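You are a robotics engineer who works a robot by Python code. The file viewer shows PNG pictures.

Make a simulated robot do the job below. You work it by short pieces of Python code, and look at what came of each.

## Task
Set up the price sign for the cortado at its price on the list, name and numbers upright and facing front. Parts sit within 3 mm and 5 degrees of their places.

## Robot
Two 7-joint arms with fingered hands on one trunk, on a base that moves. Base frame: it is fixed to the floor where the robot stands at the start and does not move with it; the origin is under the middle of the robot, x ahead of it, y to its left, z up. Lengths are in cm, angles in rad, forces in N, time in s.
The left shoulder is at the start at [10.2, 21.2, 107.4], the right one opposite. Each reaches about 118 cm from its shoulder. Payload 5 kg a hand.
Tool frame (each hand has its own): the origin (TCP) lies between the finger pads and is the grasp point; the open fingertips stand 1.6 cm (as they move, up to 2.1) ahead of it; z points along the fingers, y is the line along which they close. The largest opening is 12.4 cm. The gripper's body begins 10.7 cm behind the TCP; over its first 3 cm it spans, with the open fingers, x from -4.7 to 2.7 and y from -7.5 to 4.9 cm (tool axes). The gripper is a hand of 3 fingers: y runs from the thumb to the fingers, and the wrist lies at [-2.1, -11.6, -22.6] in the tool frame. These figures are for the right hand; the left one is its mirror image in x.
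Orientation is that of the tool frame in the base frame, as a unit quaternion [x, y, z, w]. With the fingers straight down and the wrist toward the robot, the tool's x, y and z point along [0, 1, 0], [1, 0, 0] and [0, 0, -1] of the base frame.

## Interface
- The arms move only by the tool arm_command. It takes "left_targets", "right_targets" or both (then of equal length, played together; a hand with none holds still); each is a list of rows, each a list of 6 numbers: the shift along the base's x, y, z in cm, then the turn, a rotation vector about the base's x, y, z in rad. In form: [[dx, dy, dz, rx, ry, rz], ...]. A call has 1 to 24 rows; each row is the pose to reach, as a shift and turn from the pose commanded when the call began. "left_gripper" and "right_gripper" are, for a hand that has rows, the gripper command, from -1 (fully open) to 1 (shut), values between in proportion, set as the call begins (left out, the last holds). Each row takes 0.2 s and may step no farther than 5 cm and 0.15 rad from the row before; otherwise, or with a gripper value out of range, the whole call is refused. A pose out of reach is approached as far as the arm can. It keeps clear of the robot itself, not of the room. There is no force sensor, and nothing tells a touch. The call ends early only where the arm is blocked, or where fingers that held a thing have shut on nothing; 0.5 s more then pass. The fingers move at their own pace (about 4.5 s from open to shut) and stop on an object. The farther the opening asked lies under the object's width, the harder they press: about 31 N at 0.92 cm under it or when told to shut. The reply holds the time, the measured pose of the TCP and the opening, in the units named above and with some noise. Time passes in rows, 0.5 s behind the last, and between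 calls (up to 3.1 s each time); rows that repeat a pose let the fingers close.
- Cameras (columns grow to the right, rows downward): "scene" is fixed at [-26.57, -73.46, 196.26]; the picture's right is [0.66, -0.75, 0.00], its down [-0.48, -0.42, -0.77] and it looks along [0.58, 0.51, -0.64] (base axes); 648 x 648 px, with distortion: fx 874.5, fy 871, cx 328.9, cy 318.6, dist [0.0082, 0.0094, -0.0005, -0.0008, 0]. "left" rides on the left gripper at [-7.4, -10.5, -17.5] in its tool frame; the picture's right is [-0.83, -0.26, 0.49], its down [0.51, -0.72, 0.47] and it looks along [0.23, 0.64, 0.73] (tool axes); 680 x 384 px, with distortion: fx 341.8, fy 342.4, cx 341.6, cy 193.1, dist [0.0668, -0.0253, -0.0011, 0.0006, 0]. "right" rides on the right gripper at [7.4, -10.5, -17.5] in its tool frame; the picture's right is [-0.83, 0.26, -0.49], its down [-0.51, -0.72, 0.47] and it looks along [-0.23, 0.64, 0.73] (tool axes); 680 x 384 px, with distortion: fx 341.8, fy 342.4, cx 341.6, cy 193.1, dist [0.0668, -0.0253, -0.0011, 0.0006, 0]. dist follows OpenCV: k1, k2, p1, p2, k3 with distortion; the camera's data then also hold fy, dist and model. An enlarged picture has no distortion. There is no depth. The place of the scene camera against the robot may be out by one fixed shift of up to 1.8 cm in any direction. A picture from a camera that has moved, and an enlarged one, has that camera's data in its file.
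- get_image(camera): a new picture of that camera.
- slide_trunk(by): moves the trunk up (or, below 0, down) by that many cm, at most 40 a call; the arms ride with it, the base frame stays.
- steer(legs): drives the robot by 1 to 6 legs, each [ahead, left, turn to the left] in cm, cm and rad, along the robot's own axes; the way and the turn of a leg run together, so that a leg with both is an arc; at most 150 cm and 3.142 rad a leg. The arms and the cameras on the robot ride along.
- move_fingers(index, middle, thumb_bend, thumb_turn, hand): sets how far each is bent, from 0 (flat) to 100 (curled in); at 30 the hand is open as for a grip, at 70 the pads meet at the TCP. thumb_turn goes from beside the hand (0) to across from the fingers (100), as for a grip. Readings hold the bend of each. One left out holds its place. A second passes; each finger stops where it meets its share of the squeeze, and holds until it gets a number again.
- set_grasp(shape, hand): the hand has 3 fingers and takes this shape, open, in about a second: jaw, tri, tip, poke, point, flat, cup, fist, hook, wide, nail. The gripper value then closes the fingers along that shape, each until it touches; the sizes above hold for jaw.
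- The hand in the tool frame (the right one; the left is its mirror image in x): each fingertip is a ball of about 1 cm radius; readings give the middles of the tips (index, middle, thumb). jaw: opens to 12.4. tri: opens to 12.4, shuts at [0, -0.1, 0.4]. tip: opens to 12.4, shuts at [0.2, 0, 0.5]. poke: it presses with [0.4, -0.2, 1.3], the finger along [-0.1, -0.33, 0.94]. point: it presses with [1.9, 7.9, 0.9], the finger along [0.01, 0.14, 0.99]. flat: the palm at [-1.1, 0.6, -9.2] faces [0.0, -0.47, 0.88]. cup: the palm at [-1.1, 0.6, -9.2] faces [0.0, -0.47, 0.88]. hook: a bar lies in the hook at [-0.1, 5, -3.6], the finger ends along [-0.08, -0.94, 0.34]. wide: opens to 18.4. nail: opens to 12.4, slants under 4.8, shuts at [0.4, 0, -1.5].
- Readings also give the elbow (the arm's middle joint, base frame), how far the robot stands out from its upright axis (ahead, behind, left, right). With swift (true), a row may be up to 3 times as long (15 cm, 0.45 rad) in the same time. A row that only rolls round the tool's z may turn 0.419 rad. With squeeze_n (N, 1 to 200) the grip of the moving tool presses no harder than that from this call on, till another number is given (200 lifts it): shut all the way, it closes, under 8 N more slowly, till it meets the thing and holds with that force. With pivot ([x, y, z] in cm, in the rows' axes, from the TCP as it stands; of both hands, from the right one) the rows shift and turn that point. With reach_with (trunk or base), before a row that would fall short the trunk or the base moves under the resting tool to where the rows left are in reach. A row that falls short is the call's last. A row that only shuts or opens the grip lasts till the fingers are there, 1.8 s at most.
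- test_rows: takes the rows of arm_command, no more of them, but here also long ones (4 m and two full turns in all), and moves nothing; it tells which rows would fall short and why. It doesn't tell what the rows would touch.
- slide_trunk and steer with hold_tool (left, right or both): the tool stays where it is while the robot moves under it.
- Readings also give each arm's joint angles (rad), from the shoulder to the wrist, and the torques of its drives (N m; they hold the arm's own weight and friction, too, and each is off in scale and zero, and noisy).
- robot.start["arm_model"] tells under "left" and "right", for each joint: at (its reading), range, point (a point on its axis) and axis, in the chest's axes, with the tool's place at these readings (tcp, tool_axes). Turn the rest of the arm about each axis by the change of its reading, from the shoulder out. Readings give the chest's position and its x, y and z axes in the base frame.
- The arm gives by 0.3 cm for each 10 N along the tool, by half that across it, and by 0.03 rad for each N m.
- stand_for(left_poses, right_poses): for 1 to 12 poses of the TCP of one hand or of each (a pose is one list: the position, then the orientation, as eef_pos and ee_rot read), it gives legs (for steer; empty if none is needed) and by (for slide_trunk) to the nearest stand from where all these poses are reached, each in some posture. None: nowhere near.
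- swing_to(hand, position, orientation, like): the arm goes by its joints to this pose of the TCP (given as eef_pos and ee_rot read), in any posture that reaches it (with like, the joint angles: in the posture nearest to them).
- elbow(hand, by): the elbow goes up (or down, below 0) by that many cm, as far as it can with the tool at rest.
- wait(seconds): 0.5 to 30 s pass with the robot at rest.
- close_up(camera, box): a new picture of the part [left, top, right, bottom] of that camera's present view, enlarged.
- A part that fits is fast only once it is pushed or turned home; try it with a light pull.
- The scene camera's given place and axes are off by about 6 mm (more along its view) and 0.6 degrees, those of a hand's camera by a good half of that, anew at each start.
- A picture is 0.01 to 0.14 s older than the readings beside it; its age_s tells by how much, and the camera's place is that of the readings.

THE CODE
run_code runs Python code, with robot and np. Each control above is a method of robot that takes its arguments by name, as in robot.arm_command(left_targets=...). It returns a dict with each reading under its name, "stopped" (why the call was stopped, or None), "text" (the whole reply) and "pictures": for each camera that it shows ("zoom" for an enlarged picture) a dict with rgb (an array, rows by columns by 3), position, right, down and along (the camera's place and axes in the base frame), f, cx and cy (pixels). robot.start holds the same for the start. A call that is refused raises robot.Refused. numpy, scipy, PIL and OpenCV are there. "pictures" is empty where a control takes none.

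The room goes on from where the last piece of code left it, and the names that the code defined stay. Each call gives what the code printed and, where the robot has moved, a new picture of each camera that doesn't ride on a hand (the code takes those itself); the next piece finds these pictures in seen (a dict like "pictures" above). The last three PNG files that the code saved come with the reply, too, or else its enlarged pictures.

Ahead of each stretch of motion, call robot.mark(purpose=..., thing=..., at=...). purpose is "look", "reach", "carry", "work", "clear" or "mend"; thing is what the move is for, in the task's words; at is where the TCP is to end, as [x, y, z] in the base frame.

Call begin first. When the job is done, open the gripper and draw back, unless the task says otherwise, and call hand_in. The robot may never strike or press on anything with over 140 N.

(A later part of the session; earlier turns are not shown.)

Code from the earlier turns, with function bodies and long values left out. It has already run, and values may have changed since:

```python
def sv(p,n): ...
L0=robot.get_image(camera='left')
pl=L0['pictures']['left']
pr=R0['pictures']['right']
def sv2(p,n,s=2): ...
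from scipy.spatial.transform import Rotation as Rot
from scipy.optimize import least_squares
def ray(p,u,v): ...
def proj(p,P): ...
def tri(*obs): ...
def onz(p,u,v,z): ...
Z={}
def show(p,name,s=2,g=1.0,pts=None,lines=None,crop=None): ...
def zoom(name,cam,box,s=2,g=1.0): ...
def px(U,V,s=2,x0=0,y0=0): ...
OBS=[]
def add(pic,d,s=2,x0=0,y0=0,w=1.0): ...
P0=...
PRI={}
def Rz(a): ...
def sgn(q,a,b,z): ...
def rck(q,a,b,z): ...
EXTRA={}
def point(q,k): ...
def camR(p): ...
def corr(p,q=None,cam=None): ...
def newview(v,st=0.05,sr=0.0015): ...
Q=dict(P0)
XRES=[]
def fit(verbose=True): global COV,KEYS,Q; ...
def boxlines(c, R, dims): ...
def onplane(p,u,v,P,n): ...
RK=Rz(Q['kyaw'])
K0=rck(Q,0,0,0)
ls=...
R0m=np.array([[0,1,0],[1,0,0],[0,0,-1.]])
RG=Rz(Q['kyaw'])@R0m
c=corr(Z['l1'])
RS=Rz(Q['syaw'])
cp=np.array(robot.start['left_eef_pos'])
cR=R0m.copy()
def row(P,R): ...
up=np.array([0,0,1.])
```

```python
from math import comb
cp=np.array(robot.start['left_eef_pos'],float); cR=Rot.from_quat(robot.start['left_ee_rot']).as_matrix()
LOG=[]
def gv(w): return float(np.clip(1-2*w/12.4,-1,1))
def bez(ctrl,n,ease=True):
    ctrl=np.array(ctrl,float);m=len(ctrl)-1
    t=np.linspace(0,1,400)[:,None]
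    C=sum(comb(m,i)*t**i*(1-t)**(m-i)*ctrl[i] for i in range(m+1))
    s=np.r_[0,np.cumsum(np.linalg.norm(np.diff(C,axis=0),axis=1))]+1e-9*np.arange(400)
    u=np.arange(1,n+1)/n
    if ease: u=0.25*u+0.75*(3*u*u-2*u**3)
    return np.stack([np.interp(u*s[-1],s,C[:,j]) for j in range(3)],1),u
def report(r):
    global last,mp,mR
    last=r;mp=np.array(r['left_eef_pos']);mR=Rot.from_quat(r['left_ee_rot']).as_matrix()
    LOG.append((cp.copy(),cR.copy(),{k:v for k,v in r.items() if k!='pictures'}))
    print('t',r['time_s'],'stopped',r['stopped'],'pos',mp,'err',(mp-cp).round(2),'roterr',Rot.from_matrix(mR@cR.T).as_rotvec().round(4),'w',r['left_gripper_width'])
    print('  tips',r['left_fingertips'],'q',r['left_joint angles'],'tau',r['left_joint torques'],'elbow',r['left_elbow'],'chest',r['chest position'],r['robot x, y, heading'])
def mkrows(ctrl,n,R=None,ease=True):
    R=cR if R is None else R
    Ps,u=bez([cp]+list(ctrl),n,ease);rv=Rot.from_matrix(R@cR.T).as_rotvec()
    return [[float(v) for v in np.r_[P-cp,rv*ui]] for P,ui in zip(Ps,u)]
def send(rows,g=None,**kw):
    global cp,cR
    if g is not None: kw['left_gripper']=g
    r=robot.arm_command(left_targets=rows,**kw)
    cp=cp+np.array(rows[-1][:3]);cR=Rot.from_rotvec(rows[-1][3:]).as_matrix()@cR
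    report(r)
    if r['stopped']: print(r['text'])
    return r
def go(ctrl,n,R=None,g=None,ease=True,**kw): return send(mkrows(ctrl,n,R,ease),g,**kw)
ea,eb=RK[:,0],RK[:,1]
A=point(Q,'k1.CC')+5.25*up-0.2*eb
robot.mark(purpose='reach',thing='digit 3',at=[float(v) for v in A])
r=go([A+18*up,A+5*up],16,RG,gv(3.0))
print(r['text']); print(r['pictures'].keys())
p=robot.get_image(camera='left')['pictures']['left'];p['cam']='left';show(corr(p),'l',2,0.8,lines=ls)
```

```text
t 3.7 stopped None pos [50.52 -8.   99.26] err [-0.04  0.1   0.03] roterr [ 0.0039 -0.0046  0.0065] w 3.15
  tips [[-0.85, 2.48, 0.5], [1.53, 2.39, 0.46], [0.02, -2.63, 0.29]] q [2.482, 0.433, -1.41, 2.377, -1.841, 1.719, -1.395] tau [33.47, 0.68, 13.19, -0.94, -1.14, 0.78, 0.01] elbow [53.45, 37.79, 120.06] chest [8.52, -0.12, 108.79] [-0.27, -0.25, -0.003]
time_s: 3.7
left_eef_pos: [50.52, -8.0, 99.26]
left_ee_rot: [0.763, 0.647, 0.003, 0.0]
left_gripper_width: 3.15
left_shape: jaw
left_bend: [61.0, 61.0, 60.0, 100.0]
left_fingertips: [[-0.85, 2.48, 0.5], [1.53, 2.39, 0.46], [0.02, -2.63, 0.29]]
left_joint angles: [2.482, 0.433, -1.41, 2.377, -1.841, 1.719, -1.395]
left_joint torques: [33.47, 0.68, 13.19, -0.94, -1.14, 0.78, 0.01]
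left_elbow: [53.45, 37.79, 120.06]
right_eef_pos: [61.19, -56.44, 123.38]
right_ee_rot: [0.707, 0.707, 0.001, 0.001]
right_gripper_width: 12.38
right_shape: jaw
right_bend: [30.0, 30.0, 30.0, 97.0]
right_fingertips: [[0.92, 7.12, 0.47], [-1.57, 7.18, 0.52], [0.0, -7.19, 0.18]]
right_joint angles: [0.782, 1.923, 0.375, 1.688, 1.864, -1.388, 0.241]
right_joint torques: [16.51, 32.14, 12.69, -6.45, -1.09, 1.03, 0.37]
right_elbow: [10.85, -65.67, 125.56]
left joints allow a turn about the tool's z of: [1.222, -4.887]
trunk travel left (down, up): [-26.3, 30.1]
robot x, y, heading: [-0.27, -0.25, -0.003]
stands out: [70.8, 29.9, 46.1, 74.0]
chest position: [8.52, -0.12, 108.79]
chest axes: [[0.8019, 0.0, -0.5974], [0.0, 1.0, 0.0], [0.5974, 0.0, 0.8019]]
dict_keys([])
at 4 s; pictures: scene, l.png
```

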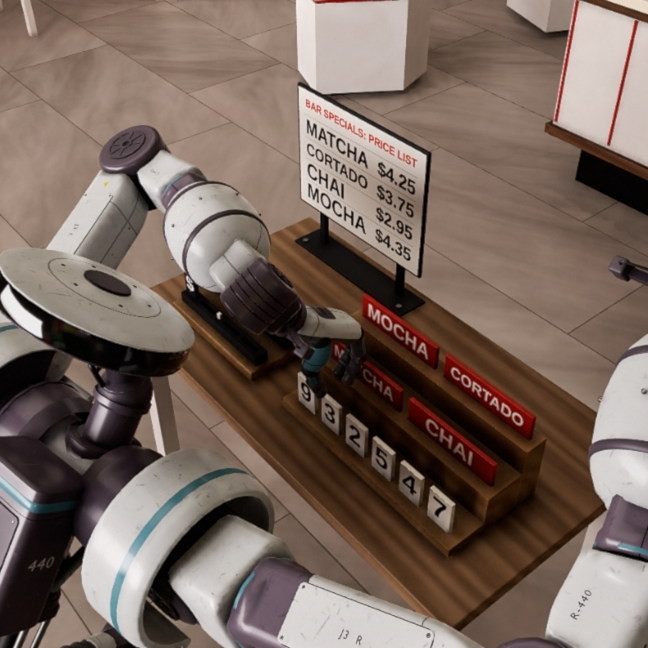

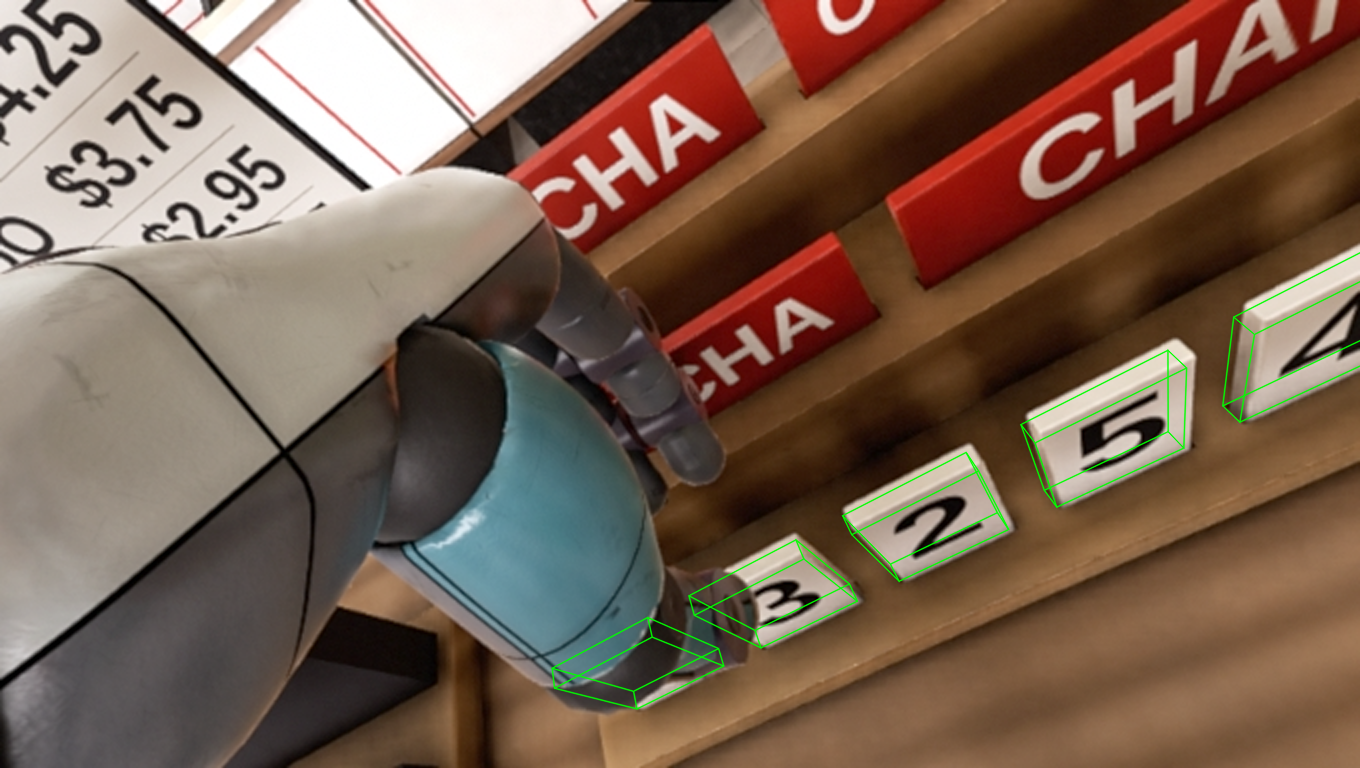

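```python
def circ(c,r,p,n=24):
    d=c-p['position'];D=np.linalg.norm(d);d/=D;a=np.cross(d,[0,0,1.]);a/=np.linalg.norm(a);b=np.cross(d,a)
    P=[c+r*(np.cos(t)*a+np.sin(t)*b) for t in np.linspace(0,2*np.pi,2*n+1)]
    return list(zip(P[:-1:2],P[1::2]))
def tipl(p,r=1.0): return sum([circ(mp+mR@np.array(t),r,p) for t in last['left_fingertips']],[])
newview('vl1')
for n,b in [('l4',[300,200,540,340]),('l5',[380,20,680,270])]:
    p=zoom(n,'left',b,0);p['view']='vl1';c=corr(p);show(c,n,2,0.65,lines=tipl(c))
p=zoom('h2','scene',[280,300,388,408],0);c=corr(p);show(c,'h2',2,0.55,lines=tipl(c))
print(Z['l4']['position'], mp+mR@np.array([-7.4,-10.5,-17.5]))
```

```text
[ 39.08 -13.59 116.68] [ 38.87189366 -13.65219502 116.68510574]
at 4 s; pictures: l4.png, l5.png, h2.png
```

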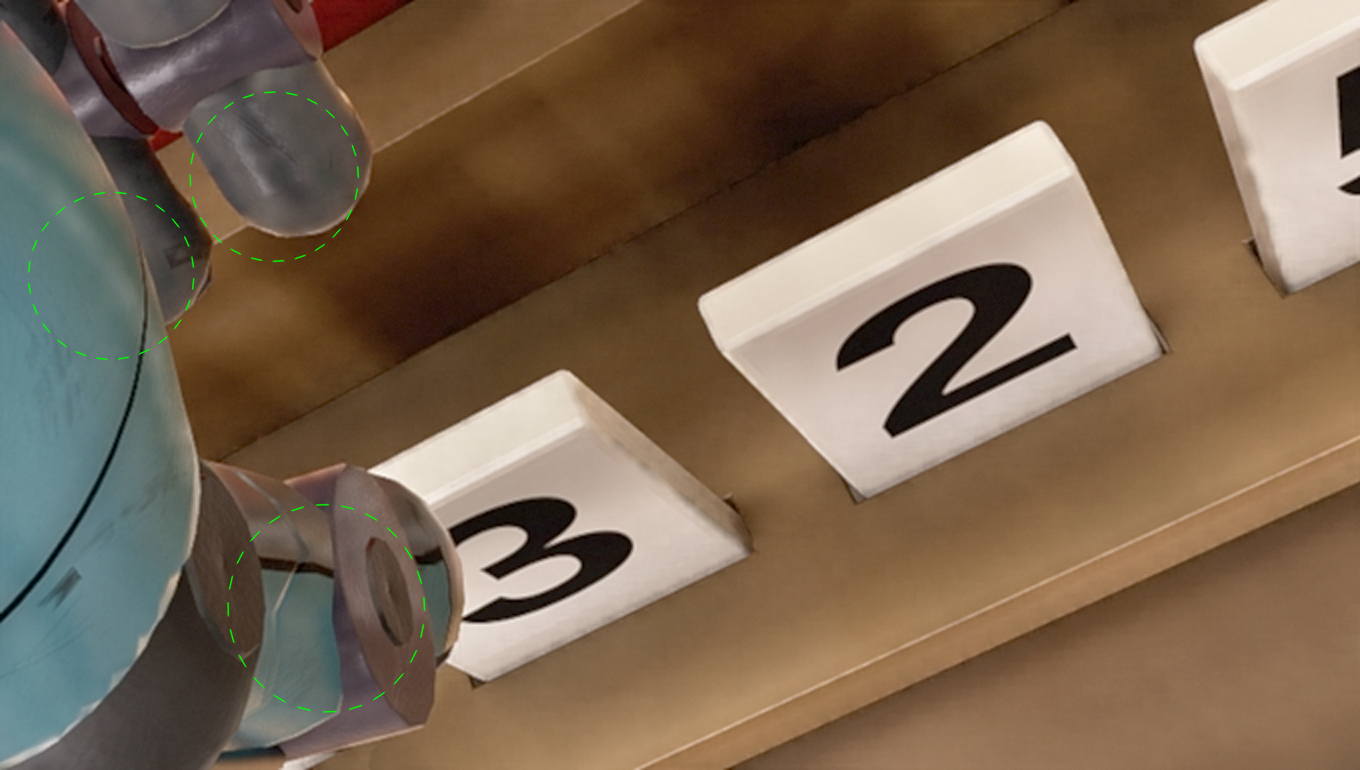

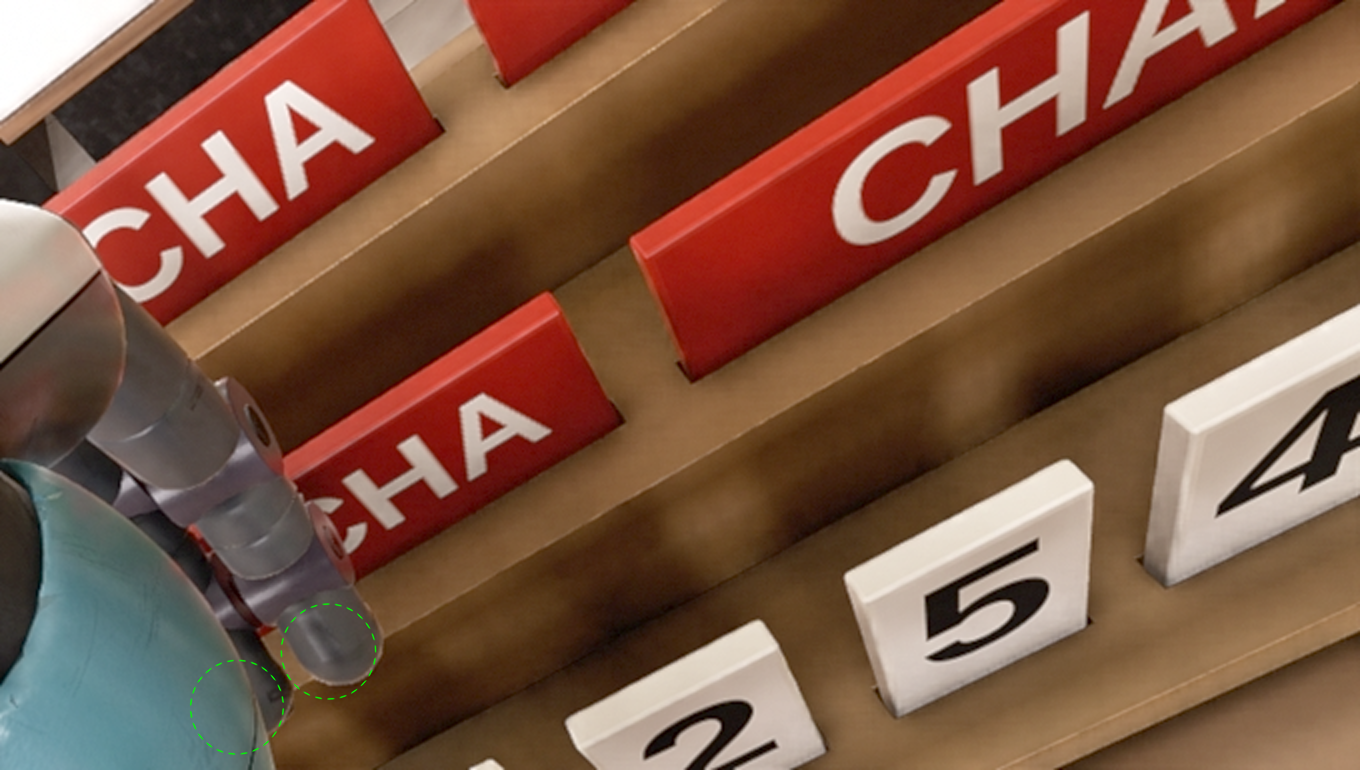

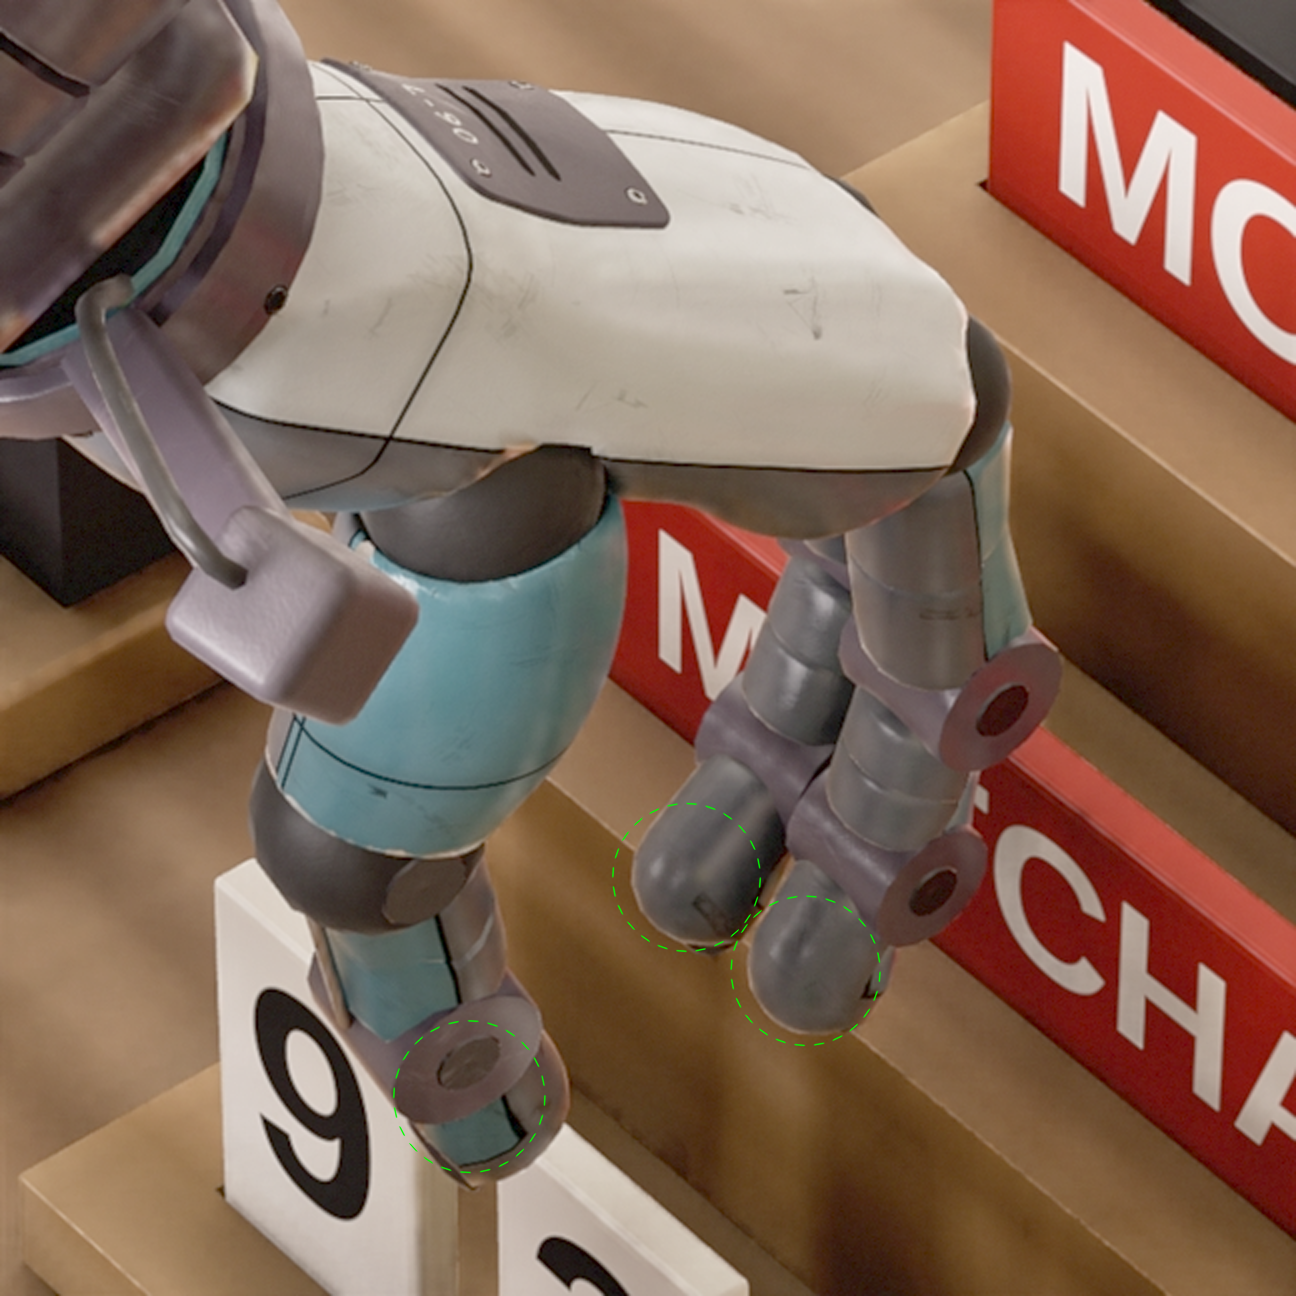

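```python
Mx=np.diag([-1,1,1.])
CL=R0m.T@camR(pl); CRm=Mx@(R0m.T@camR(pr))@np.diag([-1,1,1.])
print(Rot.from_matrix(CL@CRm.T).as_rotvec())
CT=Rot.from_matrix(np.array([CL,CRm])).mean().as_matrix()
print(R0m.T@(pl['position']-robot.start['left_eef_pos']),R0m.T@(pr['position']-robot.start['right_eef_pos']))
ct=np.array([-7.38,-10.52,-17.46])
def toolof(p):
    R=camR(p)@CT.T; return np.array(p['position'])-R@ct,R
for p in (pl,Z['l4']):
    P,R=toolof(p);print(P.round(2),Rot.from_matrix(R).as_quat().round(4))
P,R=toolof(Z['l4']);print('vs cmd',(P-cp).round(2),Rot.from_matrix(R@cR.T).as_rotvec().round(4))
def toolq(q,name):
    p=Z[name];v=p['view'];M=camR(p)
    t=np.array([q[f'{v}_t{i}'] for i in range(3)]);r=np.array([q[f'{v}_r{i}'] for i in range(3)])
    R=M@Rot.from_rotvec(r).as_matrix()@CT.T
    return p['position']+M@t-R@ct,R
def intool(name,x):
    def f(q):
        P,R=toolq(q,name);return P+R@np.array(x)
    return f
EXTRA['idx1']=intool('l4',[-0.85,2.45,0.5]);EXTRA['mid1']=intool('l4',[1.56,2.42,0.48])
add('l4',{'k1.FL':(474,689),'k1.FR':(756,552),'k1.BR':(731,493),'k2.FL':(857,504),'k2.FR':(1171,351),'k3.FL':(1285,298),'k3.BL':(1242,242)},w=0.8)
add('l5',{'mo.FR':(445,131),'co.FL':(506,89),'ma.FR':(625,422),'ch.FL':(691,383),'ch.BL':(675,362),'k3.FR':(1094,622),'k3.FL':(896,719),'k4.FL':(1166,590),'k4.BL':(1137,561)})
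add('l4',{'idx1':(299,164)},w=0.3);add('h2',{'idx1':(812,969),'mid1':(698,876)},w=0.35)
fit()
for k in ['k1.CC','k5.CC','k3.CC','co.CC','d1.CC','d2.CC','d3.CC','ns.CC']: print(k,point(Q,k).round(2))
# finger outline in the tool frame
P,R=toolq(Q,'l4');c=corr(Z['h2'])
for nm,(U,V),x in [('PIP',(1002,710),-1.95),('DIP',(934,891),-1.85),('MCP',(925,392),-0.9)]:
    print(nm,(R.T@(onplane(c,*px(U,V),P+R[:,0]*x,R[:,0])-P)).round(2))
print('PIP',R.T@(tri((c,*px(1002,710)),(corr(Z['l5']),*px(257,424)))[0]-P),'DIP',R.T@(tri((c,*px(934,891)),(corr(Z['l5']),*px(333,542)))[0]-P))
```

```text
[ 0.0001006  -0.00197014 -0.00087537]
[ -7.22 -10.43 -17.47] [  7.4  -10.55 -17.44]
[ 58.7   13.33 118.69] [ 7.070e-01  7.073e-01 -4.000e-04  3.000e-04]
[50.79 -7.97 99.32] [0.763  0.6464 0.0038 0.0008]
vs cmd [0.23 0.13 0.09] [ 0.0037 -0.0068  0.0057]
rms px 0.46
sx=62.757±0.132, sy=22.982±0.127, syaw=-0.171±0.003, zb=102.006±0.146, z0=89.348±0.164, zr=91.469±0.160, bw=2.727±0.016, bl=24.809±0.075, sw=0.851±0.020, sl=18.025±0.061, ra=-6.660±0.021, rw=2.705±0.016, rl=24.849±0.076, rb=0.013±0.021, d1=4.792±0.027, d2=-3.173±0.026, d3=-8.948±0.033, dl=4.680±0.019, dw=0.835±0.013, nb=0.029±0.018, kx=46.770±0.114, ky=-16.685±0.094, kyaw=-0.171±0.003, L=40.733±0.111, a1=7.420±0.028, a2=14.868±0.044, a3=19.290±0.056, zt=87.160±0.170, h1=88.871±0.164, h2=94.565±0.155, h3=99.547±0.149, ka=2.446±0.018, kb0=15.948±0.045, kp=6.369±0.018, kl=4.757±0.016, kw=0.892±0.009, na2=9.898±0.034, na3=17.339±0.051, nbb=9.949±0.028, nl=18.103±0.051, nw=0.878±0.014, bx=84.681±0.177, by=4.090±0.134, bz=88.113±0.193, scene_t0=0.919±0.309, scene_r0=-0.002±0.001, scene_t1=-0.462±0.164, scene_r1=0.007±0.002, scene_t2=0.072±0.359, scene_r2=0.010±0.002, left_t0=-0.357±0.067, left_r0=0.002±0.002, left_t1=0.035±0.066, left_r1=-0.005±0.002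, left_t2=0.398±0.167, left_r2=0.000±0.002, right_t0=0.167±0.176, right_r0=0.005±0.003, right_t1=-0.176±0.150, right_r1=-0.004±0.003, right_t2=-0.226±0.181, right_r2=0.001±0.003
k1.CC [50.81 -7.66 88.87]
k5.CC [ 46.48 -32.77  88.87]
k3.CC [ 48.64 -20.21  88.87]
co.CC [ 62.16 -29.44  99.55]
d1.CC [57.01 28.84 91.47]
d2.CC [55.65 20.99 91.47]
d3.CC [54.67 15.3  91.47]
ns.CC [ 62.76  23.01 102.01]
PIP [-1.95  4.73 -3.72]
DIP [-1.85  3.69 -0.96]
MCP [-0.9   4.17 -8.92]
PIP [-2.37232813  4.34583467 -4.26275847] DIP [-2.00336752  3.54479769 -1.16495153]
at 4 s; pictures: none, as the robot has not moved
```

```python
RK=Rz(Q['kyaw']);ea,eb=RK[:,0],RK[:,1]
RT=Rot.from_rotvec(-0.14*eb).as_matrix()@RK@R0m
pin=np.array([0.2,0,0.42])
TH=6.25
G=point(Q,'k1.CC')+(TH-1.0)*up
A=G-RT@pin
P,R=toolq(Q,'l4');off=P-cp;offR=R@cR.T;print(off,Rot.from_matrix(offR).as_rotvec())
rows=mkrows([A-off],6,offR.T@RT)
print(robot.test_rows(left_targets=rows)['text'])
for a,b in [('k1','d1'),('k5','d2'),('k3','d3')]:
    A_=point(Q,a+'.CC')+5.7*up;B_=point(Q,b+'.CC')+5.7*up
    print(a,robot.test_rows(left_targets=[row(A_+6*up,RT),row(A_,RT),row(A_+12*up,RT),row(B_+9*up,RT),row(B_,RT)])['text'])
```

```text
[0.22105157 0.17390286 0.05528288] [ 0.00470537 -0.00635941  0.00587666]
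every row is in reach
left fingertips at the last pose, as now bent (base frame): [[52.9, -9.1, 94.4], [53.2, -6.8, 94.3], [48.0, -7.5, 93.9]]
k1 every row is in reach
left fingertips at the last pose, as now bent (base frame): [[59.4, 27.7, 97.1], [59.7, 30.0, 97.1], [54.5, 29.4, 96.6]]
k5 left hand would fall short: row 5 (row 5: joint 4 at its end (1 is at the shoulder); short by 4.6 cm and 0.0 rad; the last pose is in reach with the trunk moved by -10.0 cm; with reach_with the robot looks for a place from which the rows are in reach)
left fingertips at the last pose, as now bent (base frame): [[58.0, 19.9, 97.1], [58.3, 22.2, 97.1], [53.2, 21.5, 96.6]]
k3 left hand would fall short: row 5 (row 5: joint 4 at its end (1 is at the shoulder); short by 6.9 cm and 0.0 rad; the last pose is in reach with the trunk moved by -15.0 cm; with reach_with the robot looks for a place from which the rows are in reach)
left fingertips at the last pose, as now bent (base frame): [[57.0, 14.2, 97.1], [57.3, 16.5, 97.1], [52.2, 15.8, 96.6]]
at 4 s; pictures: scene
```

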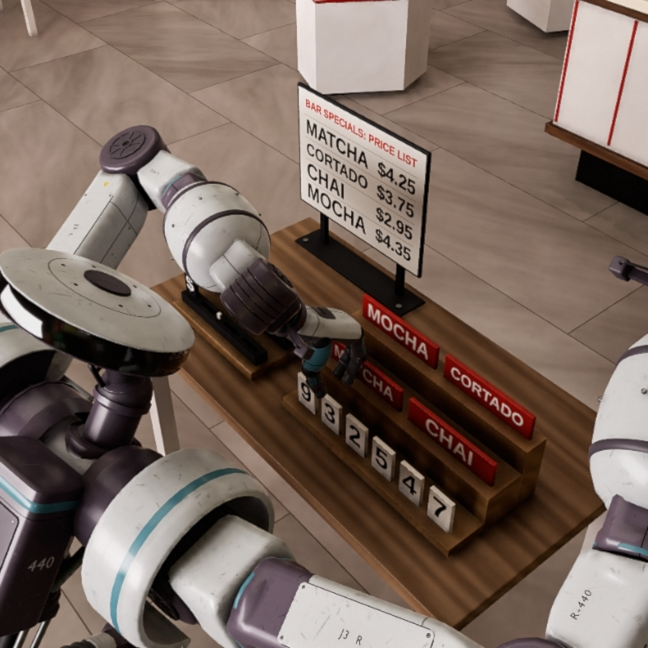

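```python
qT=Rot.from_matrix(RT).as_quat()
poses=[[float(v) for v in np.r_[point(Q,k+'.CC')+h*up,qT]] for k,h in [('k1',5.7),('k3',5.7),('k5',5.7),('co',3.8),('d1',5.5),('d2',5.5),('d3',5.5),('ns',3.8)]]
r=robot.stand_for(left_poses=poses);print(r['text'] if r else r)
am=robot.start['arm_model']['left']
def fk(q):
    pts=[np.array(p,float) for p in am['point']];ax=[np.array(a,float) for a in am['axis']];T=np.array(am['tcp'],float);TA=np.array(am['tool_axes']).T
    for i in range(7):
        Rr=Rot.from_rotvec(ax[i]/np.linalg.norm(ax[i])*(q[i]-am['at'][i])).as_matrix()
        for j in range(i+1,7): pts[j]=pts[i]+Rr@(pts[j]-pts[i]);ax[j]=Rr@ax[j]
        T=pts[i]+Rr@(T-pts[i]);TA=Rr@TA
    return pts,ax,T,TA
for j4 in (2.3,2.4,2.513):
    q=list(am['at']);q[3]=j4;pts=fk(q)[0];print(j4,np.linalg.norm(pts[5]-pts[1]))
pts,ax,T,TA=fk(last['left_joint angles']);print('wrist in tool',TA.T@(pts[5]-T))
w=TA.T@(pts[5]-T)
for back in(0,8,10,12):
    print(back,[round(float(np.linalg.norm(np.array(p[:3])+RT@w-[10.1-back,21.1,107.5])),1) for p in poses])
```

```text
legs: [[-7.5, 0.0, 0.0]]
by: 0.0
2.3 44.25618905514117
2.4 40.16959457568026
2.513 35.43692399634743
wrist in tool [  2.13657964 -11.58509567 -22.54331546]
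0 [36.8, 44.8, 54.7, 61.9, 36.6, 33.4, 32.2, 43.5]
8 [43.0, 49.7, 58.4, 67.1, 43.9, 41.0, 39.9, 50.8]
10 [44.6, 51.0, 59.4, 68.5, 45.8, 43.0, 41.8, 52.6]
12 [46.3, 52.4, 60.6, 69.9, 47.6, 44.9, 43.7, 54.5]
at 4 s; pictures: scene
```

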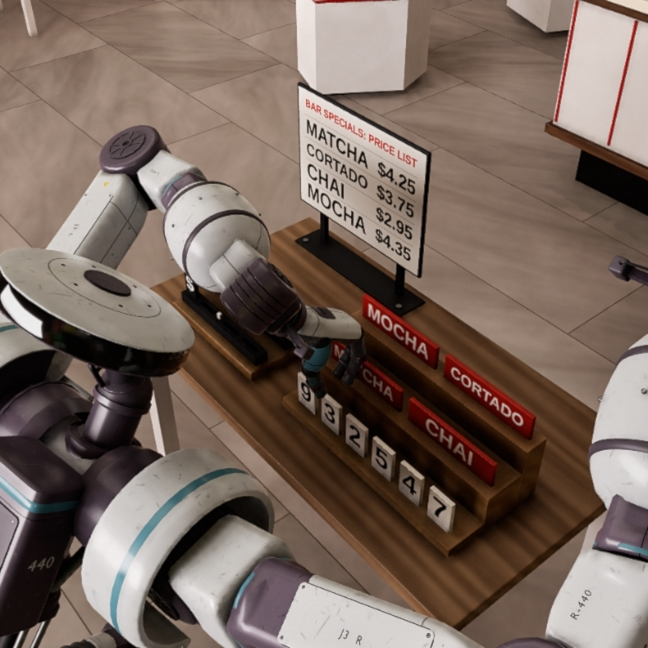

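```python
robot.mark(purpose='reach',thing='digit 3',at=[float(v) for v in A])
r=robot.steer(legs=[[-10,0,0]],hold_tool='left');report(r);print(r['text'])
def tiles(idx=range(6)):
    return sum([boxlines(point(Q,f'k{i}.CC')+[0,0,TH],RK,(0.76,4.57,TH)) for i in idx],[])
newview('vl2',0.5,0.005)
for n,b in [('l6',[300,200,540,340]),('l7',[380,20,680,270])]:
    p=zoom(n,'left',b,0);p['view']='vl2';c=corr(p);show(c,n,2,0.65,lines=tipl(c)+tiles())
P,R=toolof(p);print('pic pose',P.round(2),'vs cmd',(P-cp).round(2),Rot.from_matrix(R@cR.T).as_rotvec().round(4))
```

```text
t 6.5 stopped None pos [50.63 -8.04 99.16] err [ 0.07  0.06 -0.07] roterr [ 0.0041 -0.0018  0.0065] w 3.15
  tips [[-0.85, 2.48, 0.5], [1.53, 2.39, 0.46], [0.02, -2.63, 0.29]] q [2.431, 0.476, -1.443, 2.187, -1.929, 1.628, -1.616] tau [37.87, -0.14, 15.94, 0.25, -1.0, 0.52, 0.02] elbow [42.76, 40.17, 117.45] chest [-1.43, 0.06, 108.8] [-9.74, -0.25, -0.003]
time_s: 6.5
left_eef_pos: [50.63, -8.04, 99.16]
left_ee_rot: [0.763, 0.647, 0.002, -0.001]
left_gripper_width: 3.15
left_shape: jaw
left_bend: [61.0, 61.0, 60.0, 100.0]
left_fingertips: [[-0.85, 2.48, 0.5], [1.53, 2.39, 0.46], [0.02, -2.63, 0.29]]
left_joint angles: [2.431, 0.476, -1.443, 2.187, -1.929, 1.628, -1.616]
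left_joint torques: [37.87, -0.14, 15.94, 0.25, -1.0, 0.52, 0.02]
left_elbow: [42.76, 40.17, 117.45]
right_eef_pos: [51.26, -56.52, 123.3]
right_ee_rot: [0.707, 0.707, 0.001, 0.001]
right_gripper_width: 12.38
right_shape: jaw
right_bend: [30.0, 30.0, 30.0, 97.0]
right_fingertips: [[0.92, 7.12, 0.47], [-1.57, 7.18, 0.52], [0.0, -7.19, 0.18]]
right_joint angles: [0.784, 1.923, 0.375, 1.688, 1.864, -1.388, 0.241]
right_joint torques: [16.3, 32.95, 12.92, -7.28, -0.96, 1.0, 0.22]
right_elbow: [0.71, -65.5, 125.4]
trunk travel left (down, up): [-26.4, 30.0]
robot x, y, heading: [-9.74, -0.25, -0.003]
stands out: [70.8, 29.8, 47.5, 74.0]
chest position: [-1.43, 0.06, 108.8]
chest axes: [[0.8016, 0.0, -0.5979], [0.0, 1.0, 0.0], [0.5979, 0.0, 0.8016]]
pic pose [50.92 -7.93 99.27] vs cmd [0.37 0.17 0.04] [ 0.003  -0.0044  0.0042]
at 6 s; pictures: scene, l6.png, l7.png
```

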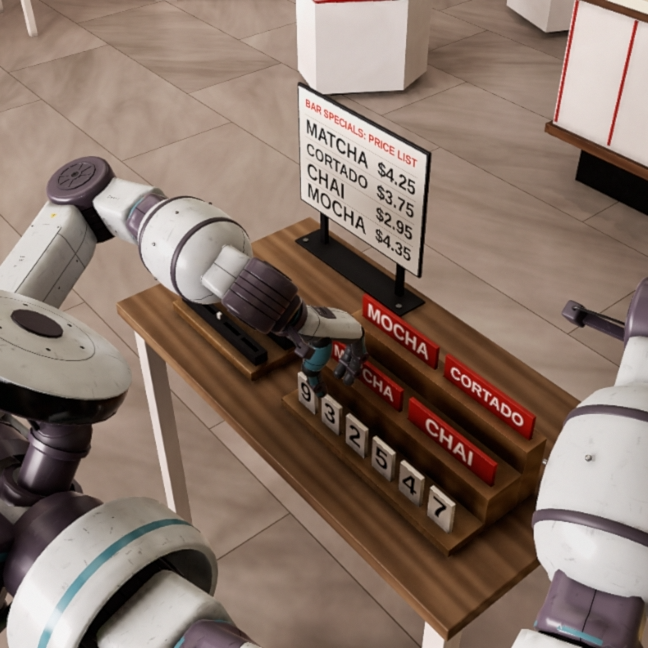

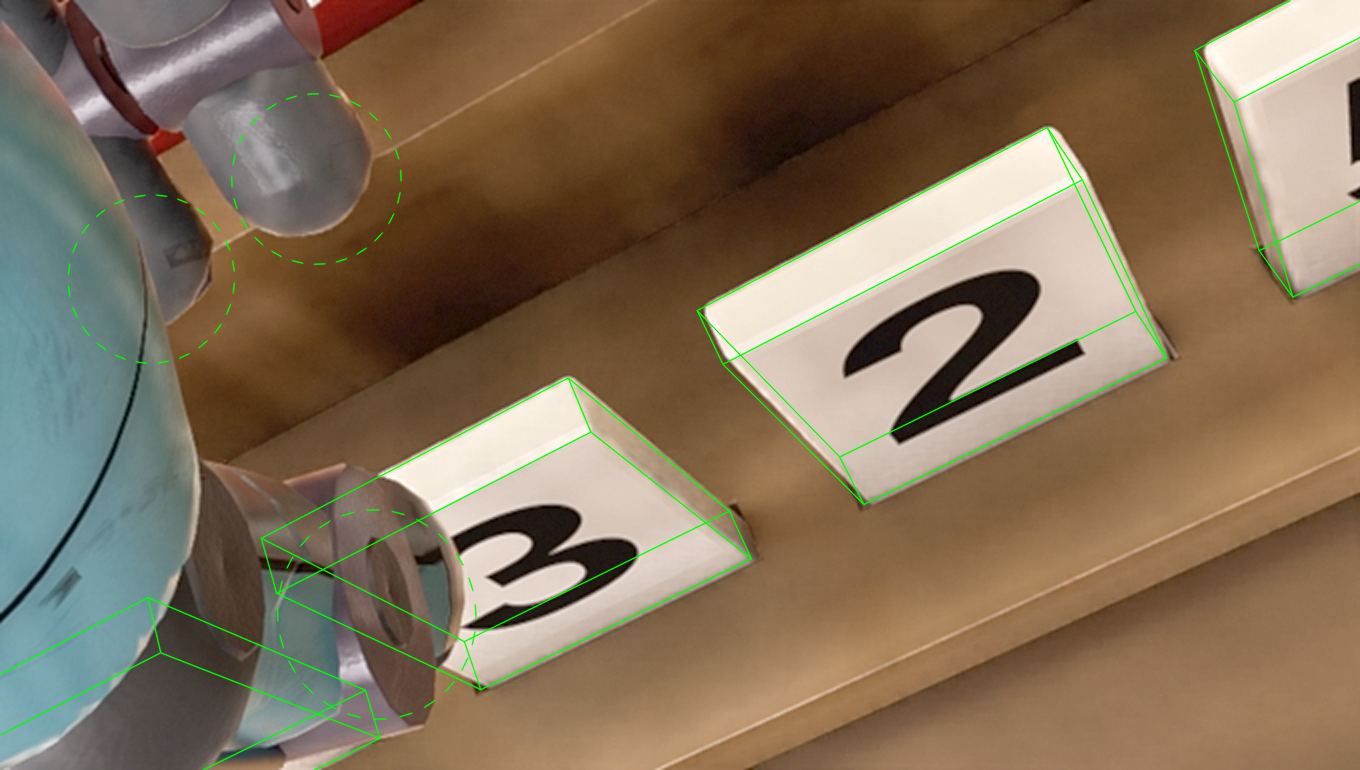

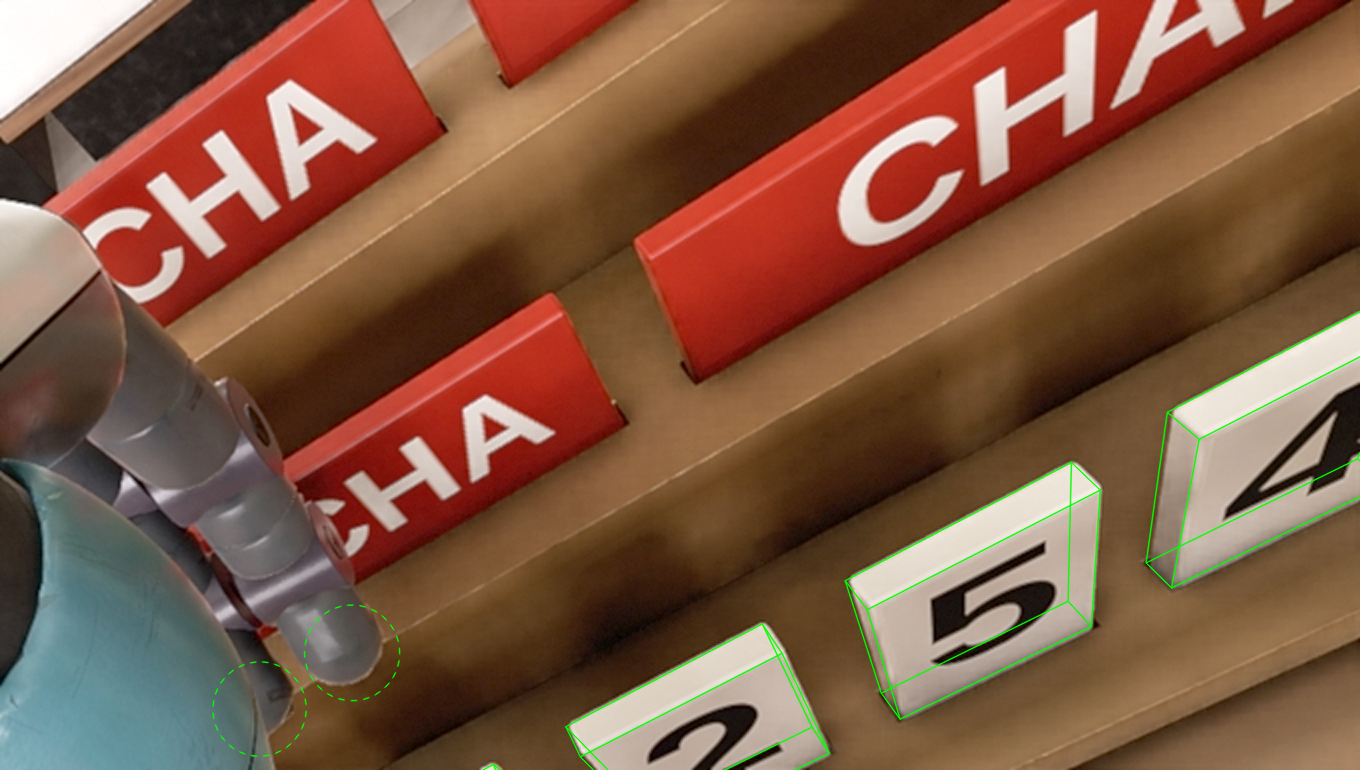

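```python
def here():
    global hp,hR,off,offR,hpic
    hpic=robot.get_image(camera='left')['pictures']['left'];hpic['cam']='left'
    hp,hR=toolof(hpic);off=hp-cp;offR=hR@cR.T
    print('pic pose',hp.round(2),'vs cmd',off.round(2),Rot.from_matrix(offR).as_rotvec().round(4))
def tipl(p,r=(0.86,0.87,1.03)): return sum([circ(hp+hR@np.array(t),ri,p) for t,ri in zip(last['left_fingertips'],r)],[])
here()
r=go([A-off],6,offR.T@RT,gv(2.2))
here();print('to aim',RK.T@(hp-A),Rot.from_matrix(hR@RT.T).as_rotvec()@RK)
p=zoom('g1','left',[280,190,480,330],0);c=corr(p);show(c,'g1',2,0.65,lines=tipl(c)+tiles())
p=zoom('g2','scene',[280,330,388,438],0);c=corr(p);show(c,'g2',2,0.55,lines=tipl(c)+tiles([1]))
```

```text
pic pose [50.92 -7.93 99.27] vs cmd [0.37 0.17 0.04] [ 0.003  -0.0044  0.0042]
t 8.0 stopped None pos [50.53 -7.87 94.43] err [ 0.18  0.15 -0.07] roterr [ 0.005  -0.0052  0.0035] w 2.05
  tips [[-0.85, 2.07, 0.54], [1.59, 2.09, 0.33], [-0.02, -2.18, 0.45]] q [2.377, 0.487, -1.531, 2.299, -2.169, 1.616, -1.515] tau [36.69, -0.6, 15.29, 1.1, -1.31, 0.69, 0.0] elbow [43.35, 40.58, 115.18] chest [-1.47, 0.06, 108.81] [-9.75, -0.25, -0.003]
pic pose [50.63 -7.99 94.54] vs cmd [0.28 0.03 0.04] [ 0.0023 -0.0077  0.0043]
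to aim [-0.06045305 -0.14863475  0.0044128 ] [-1.64443686e-04 -3.38672671e-03  9.21381443e-05]
at 8 s; pictures: scene, g1.png, g2.png
```

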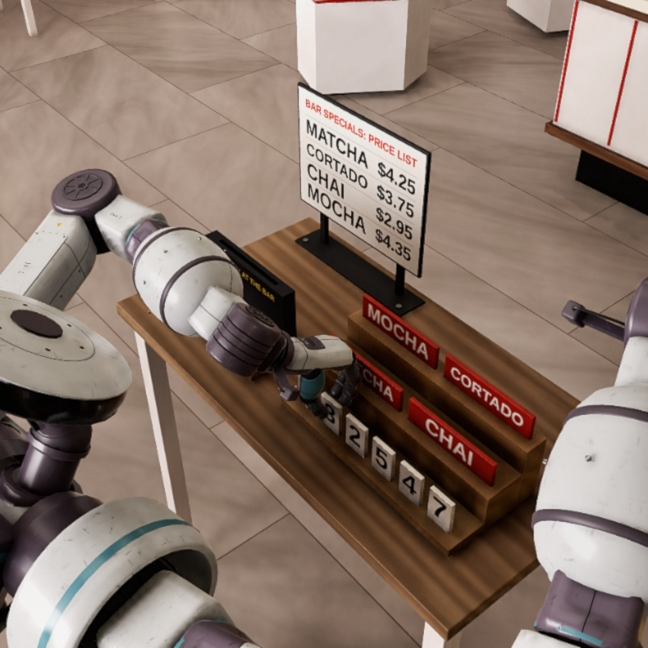

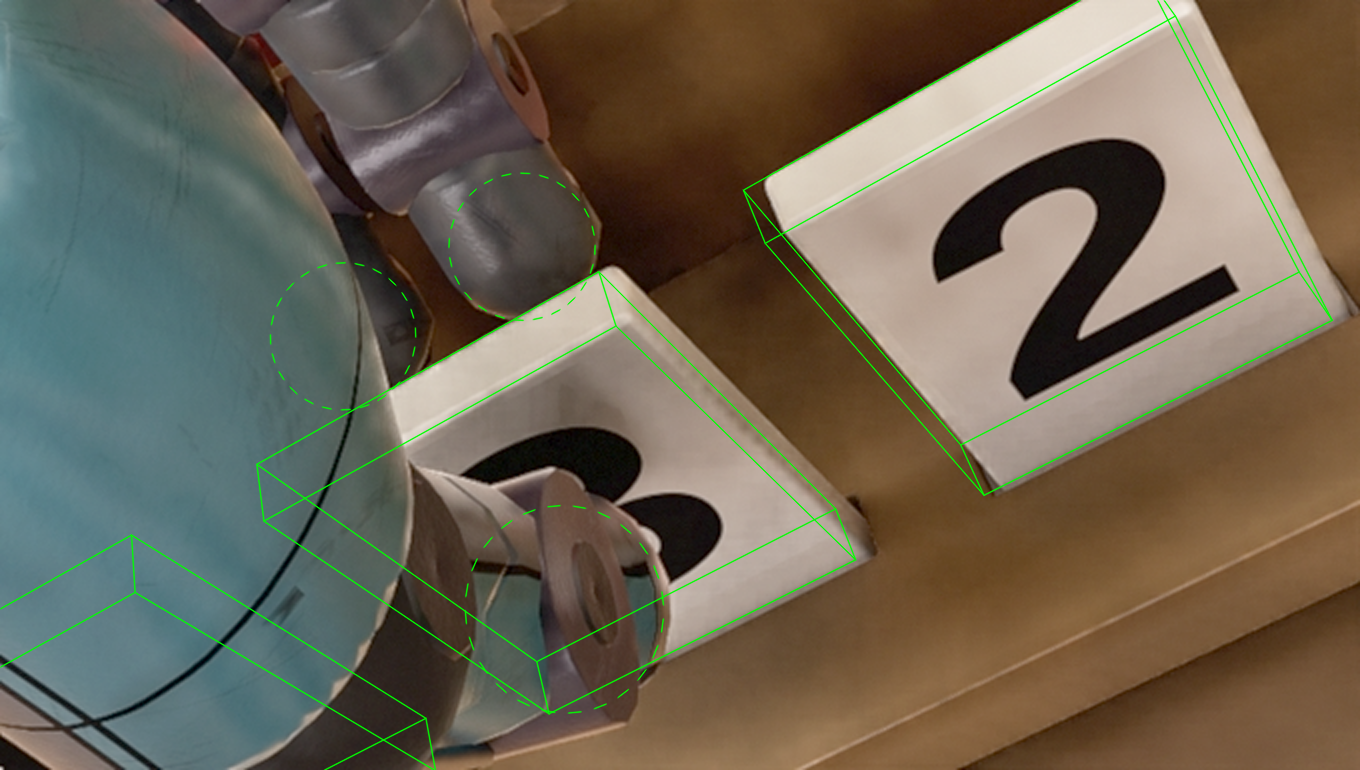

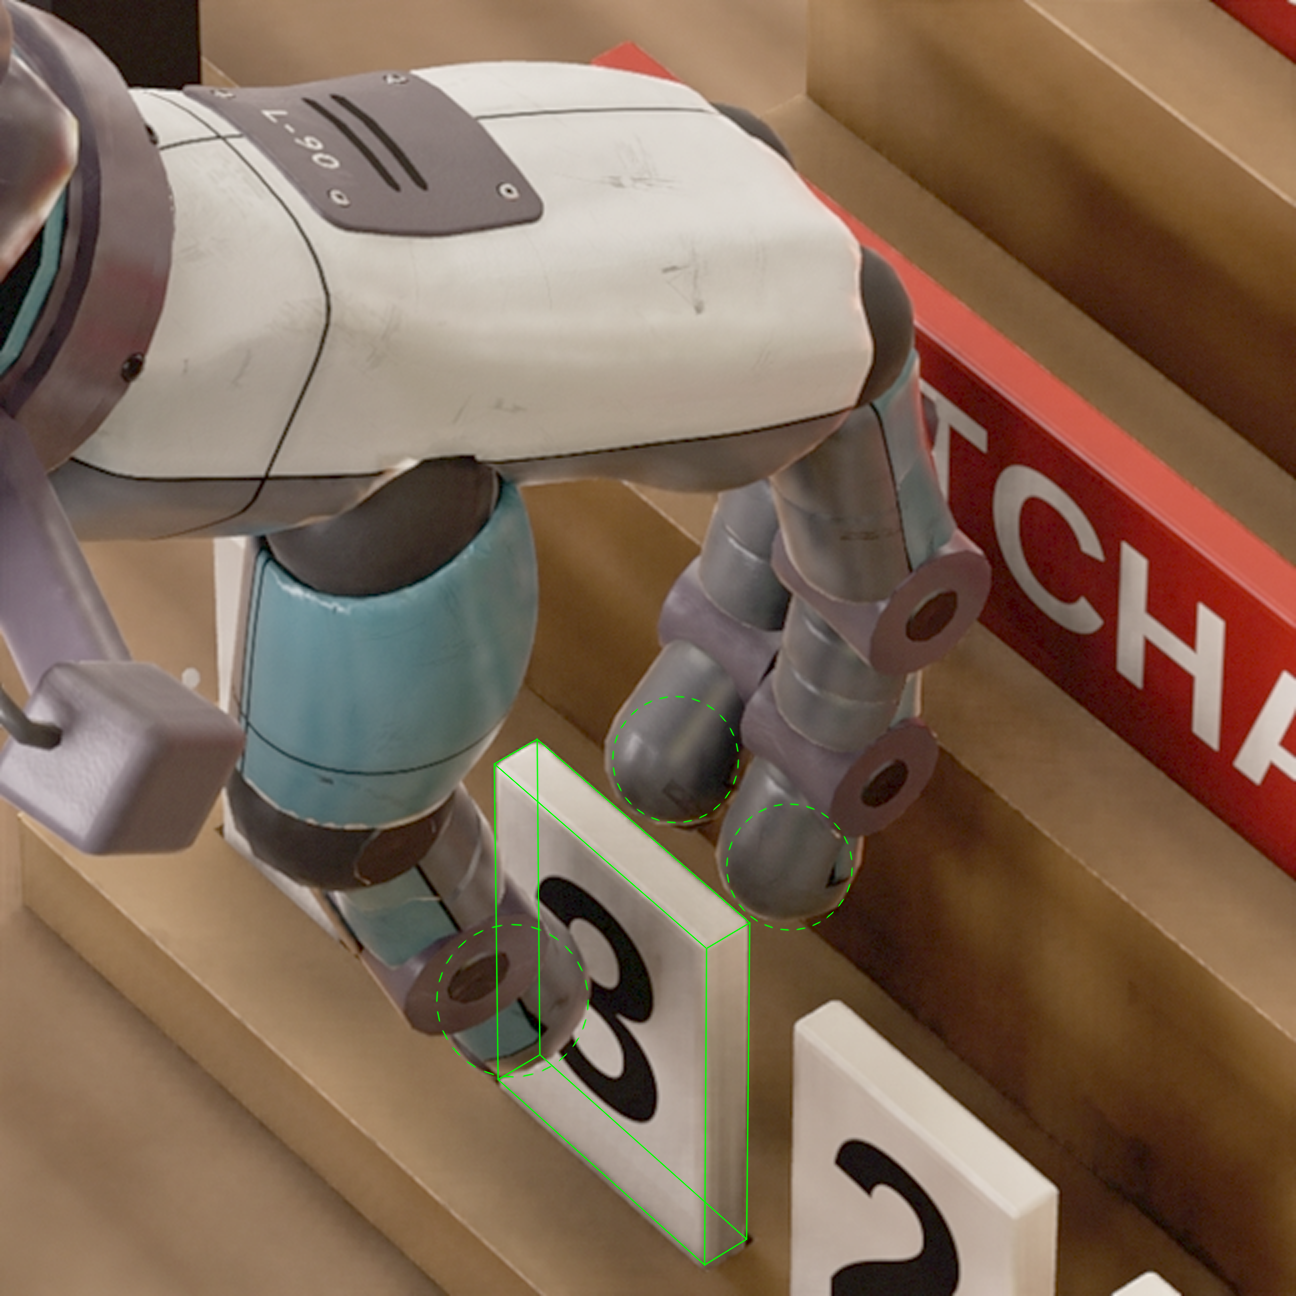

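```python
r=send([[0.]*6],1.0,squeeze_n=15)
print(r['text'])
here()
p=zoom('g3','left',[280,190,480,330],0);c=corr(p);show(c,'g3',2,0.65,lines=tipl(c)+tiles())
p=zoom('g4','scene',[280,330,388,438],0);c=corr(p);show(c,'g4',2,0.55,lines=tipl(c)+tiles([1]))
```

```text
t 9.3 stopped None pos [50.5  -7.87 94.45] err [ 0.15  0.15 -0.05] roterr [ 0.0021 -0.0049  0.0048] w 0.33
  tips [[-0.89, 1.24, 0.52], [1.57, 1.3, 0.5], [0.0, -1.1, 0.42]] q [2.377, 0.487, -1.531, 2.299, -2.168, 1.616, -1.513] tau [37.38, -0.55, 15.49, 1.17, -1.36, 0.74, 0.03] elbow [43.35, 40.58, 115.18] chest [-1.47, 0.06, 108.81] [-9.75, -0.25, -0.003]
time_s: 9.3
left_eef_pos: [50.5, -7.87, 94.45]
left_ee_rot: [0.763, 0.643, 0.045, 0.054]
left_gripper_width: 0.33
left_shape: jaw
left_bend: [68.0, 68.0, 70.0, 100.0]
left_fingertips: [[-0.89, 1.24, 0.52], [1.57, 1.3, 0.5], [0.0, -1.1, 0.42]]
left_joint angles: [2.377, 0.487, -1.531, 2.299, -2.168, 1.616, -1.513]
left_joint torques: [37.38, -0.55, 15.49, 1.17, -1.36, 0.74, 0.03]
left_elbow: [43.35, 40.58, 115.18]
right_eef_pos: [51.21, -56.53, 123.33]
right_ee_rot: [0.707, 0.707, 0.001, 0.001]
right_gripper_width: 12.38
right_shape: jaw
right_bend: [30.0, 30.0, 30.0, 97.0]
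right_fingertips: [[0.92, 7.12, 0.47], [-1.57, 7.18, 0.52], [0.0, -7.19, 0.18]]
right_joint angles: [0.784, 1.923, 0.375, 1.688, 1.864, -1.388, 0.241]
right_joint torques: [16.58, 32.7, 12.44, -7.09, -1.01, 1.01, 0.3]
right_elbow: [0.71, -65.5, 125.4]
left joints allow a turn about the tool's z of: [1.047, -4.887]
trunk travel left (down, up): [-26.4, 30.0]
robot x, y, heading: [-9.75, -0.25, -0.003]
stands out: [70.8, 29.9, 47.6, 74.0]
chest position: [-1.47, 0.06, 108.81]
chest axes: [[0.8018, 0.0, -0.5976], [0.0, 1.0, 0.0], [0.5976, 0.0, 0.8018]]
pic pose [50.59 -7.98 94.57] vs cmd [0.24 0.04 0.07] [ 0.0022 -0.0067  0.0048]
at 9 s; pictures: scene, g3.png, g4.png
```

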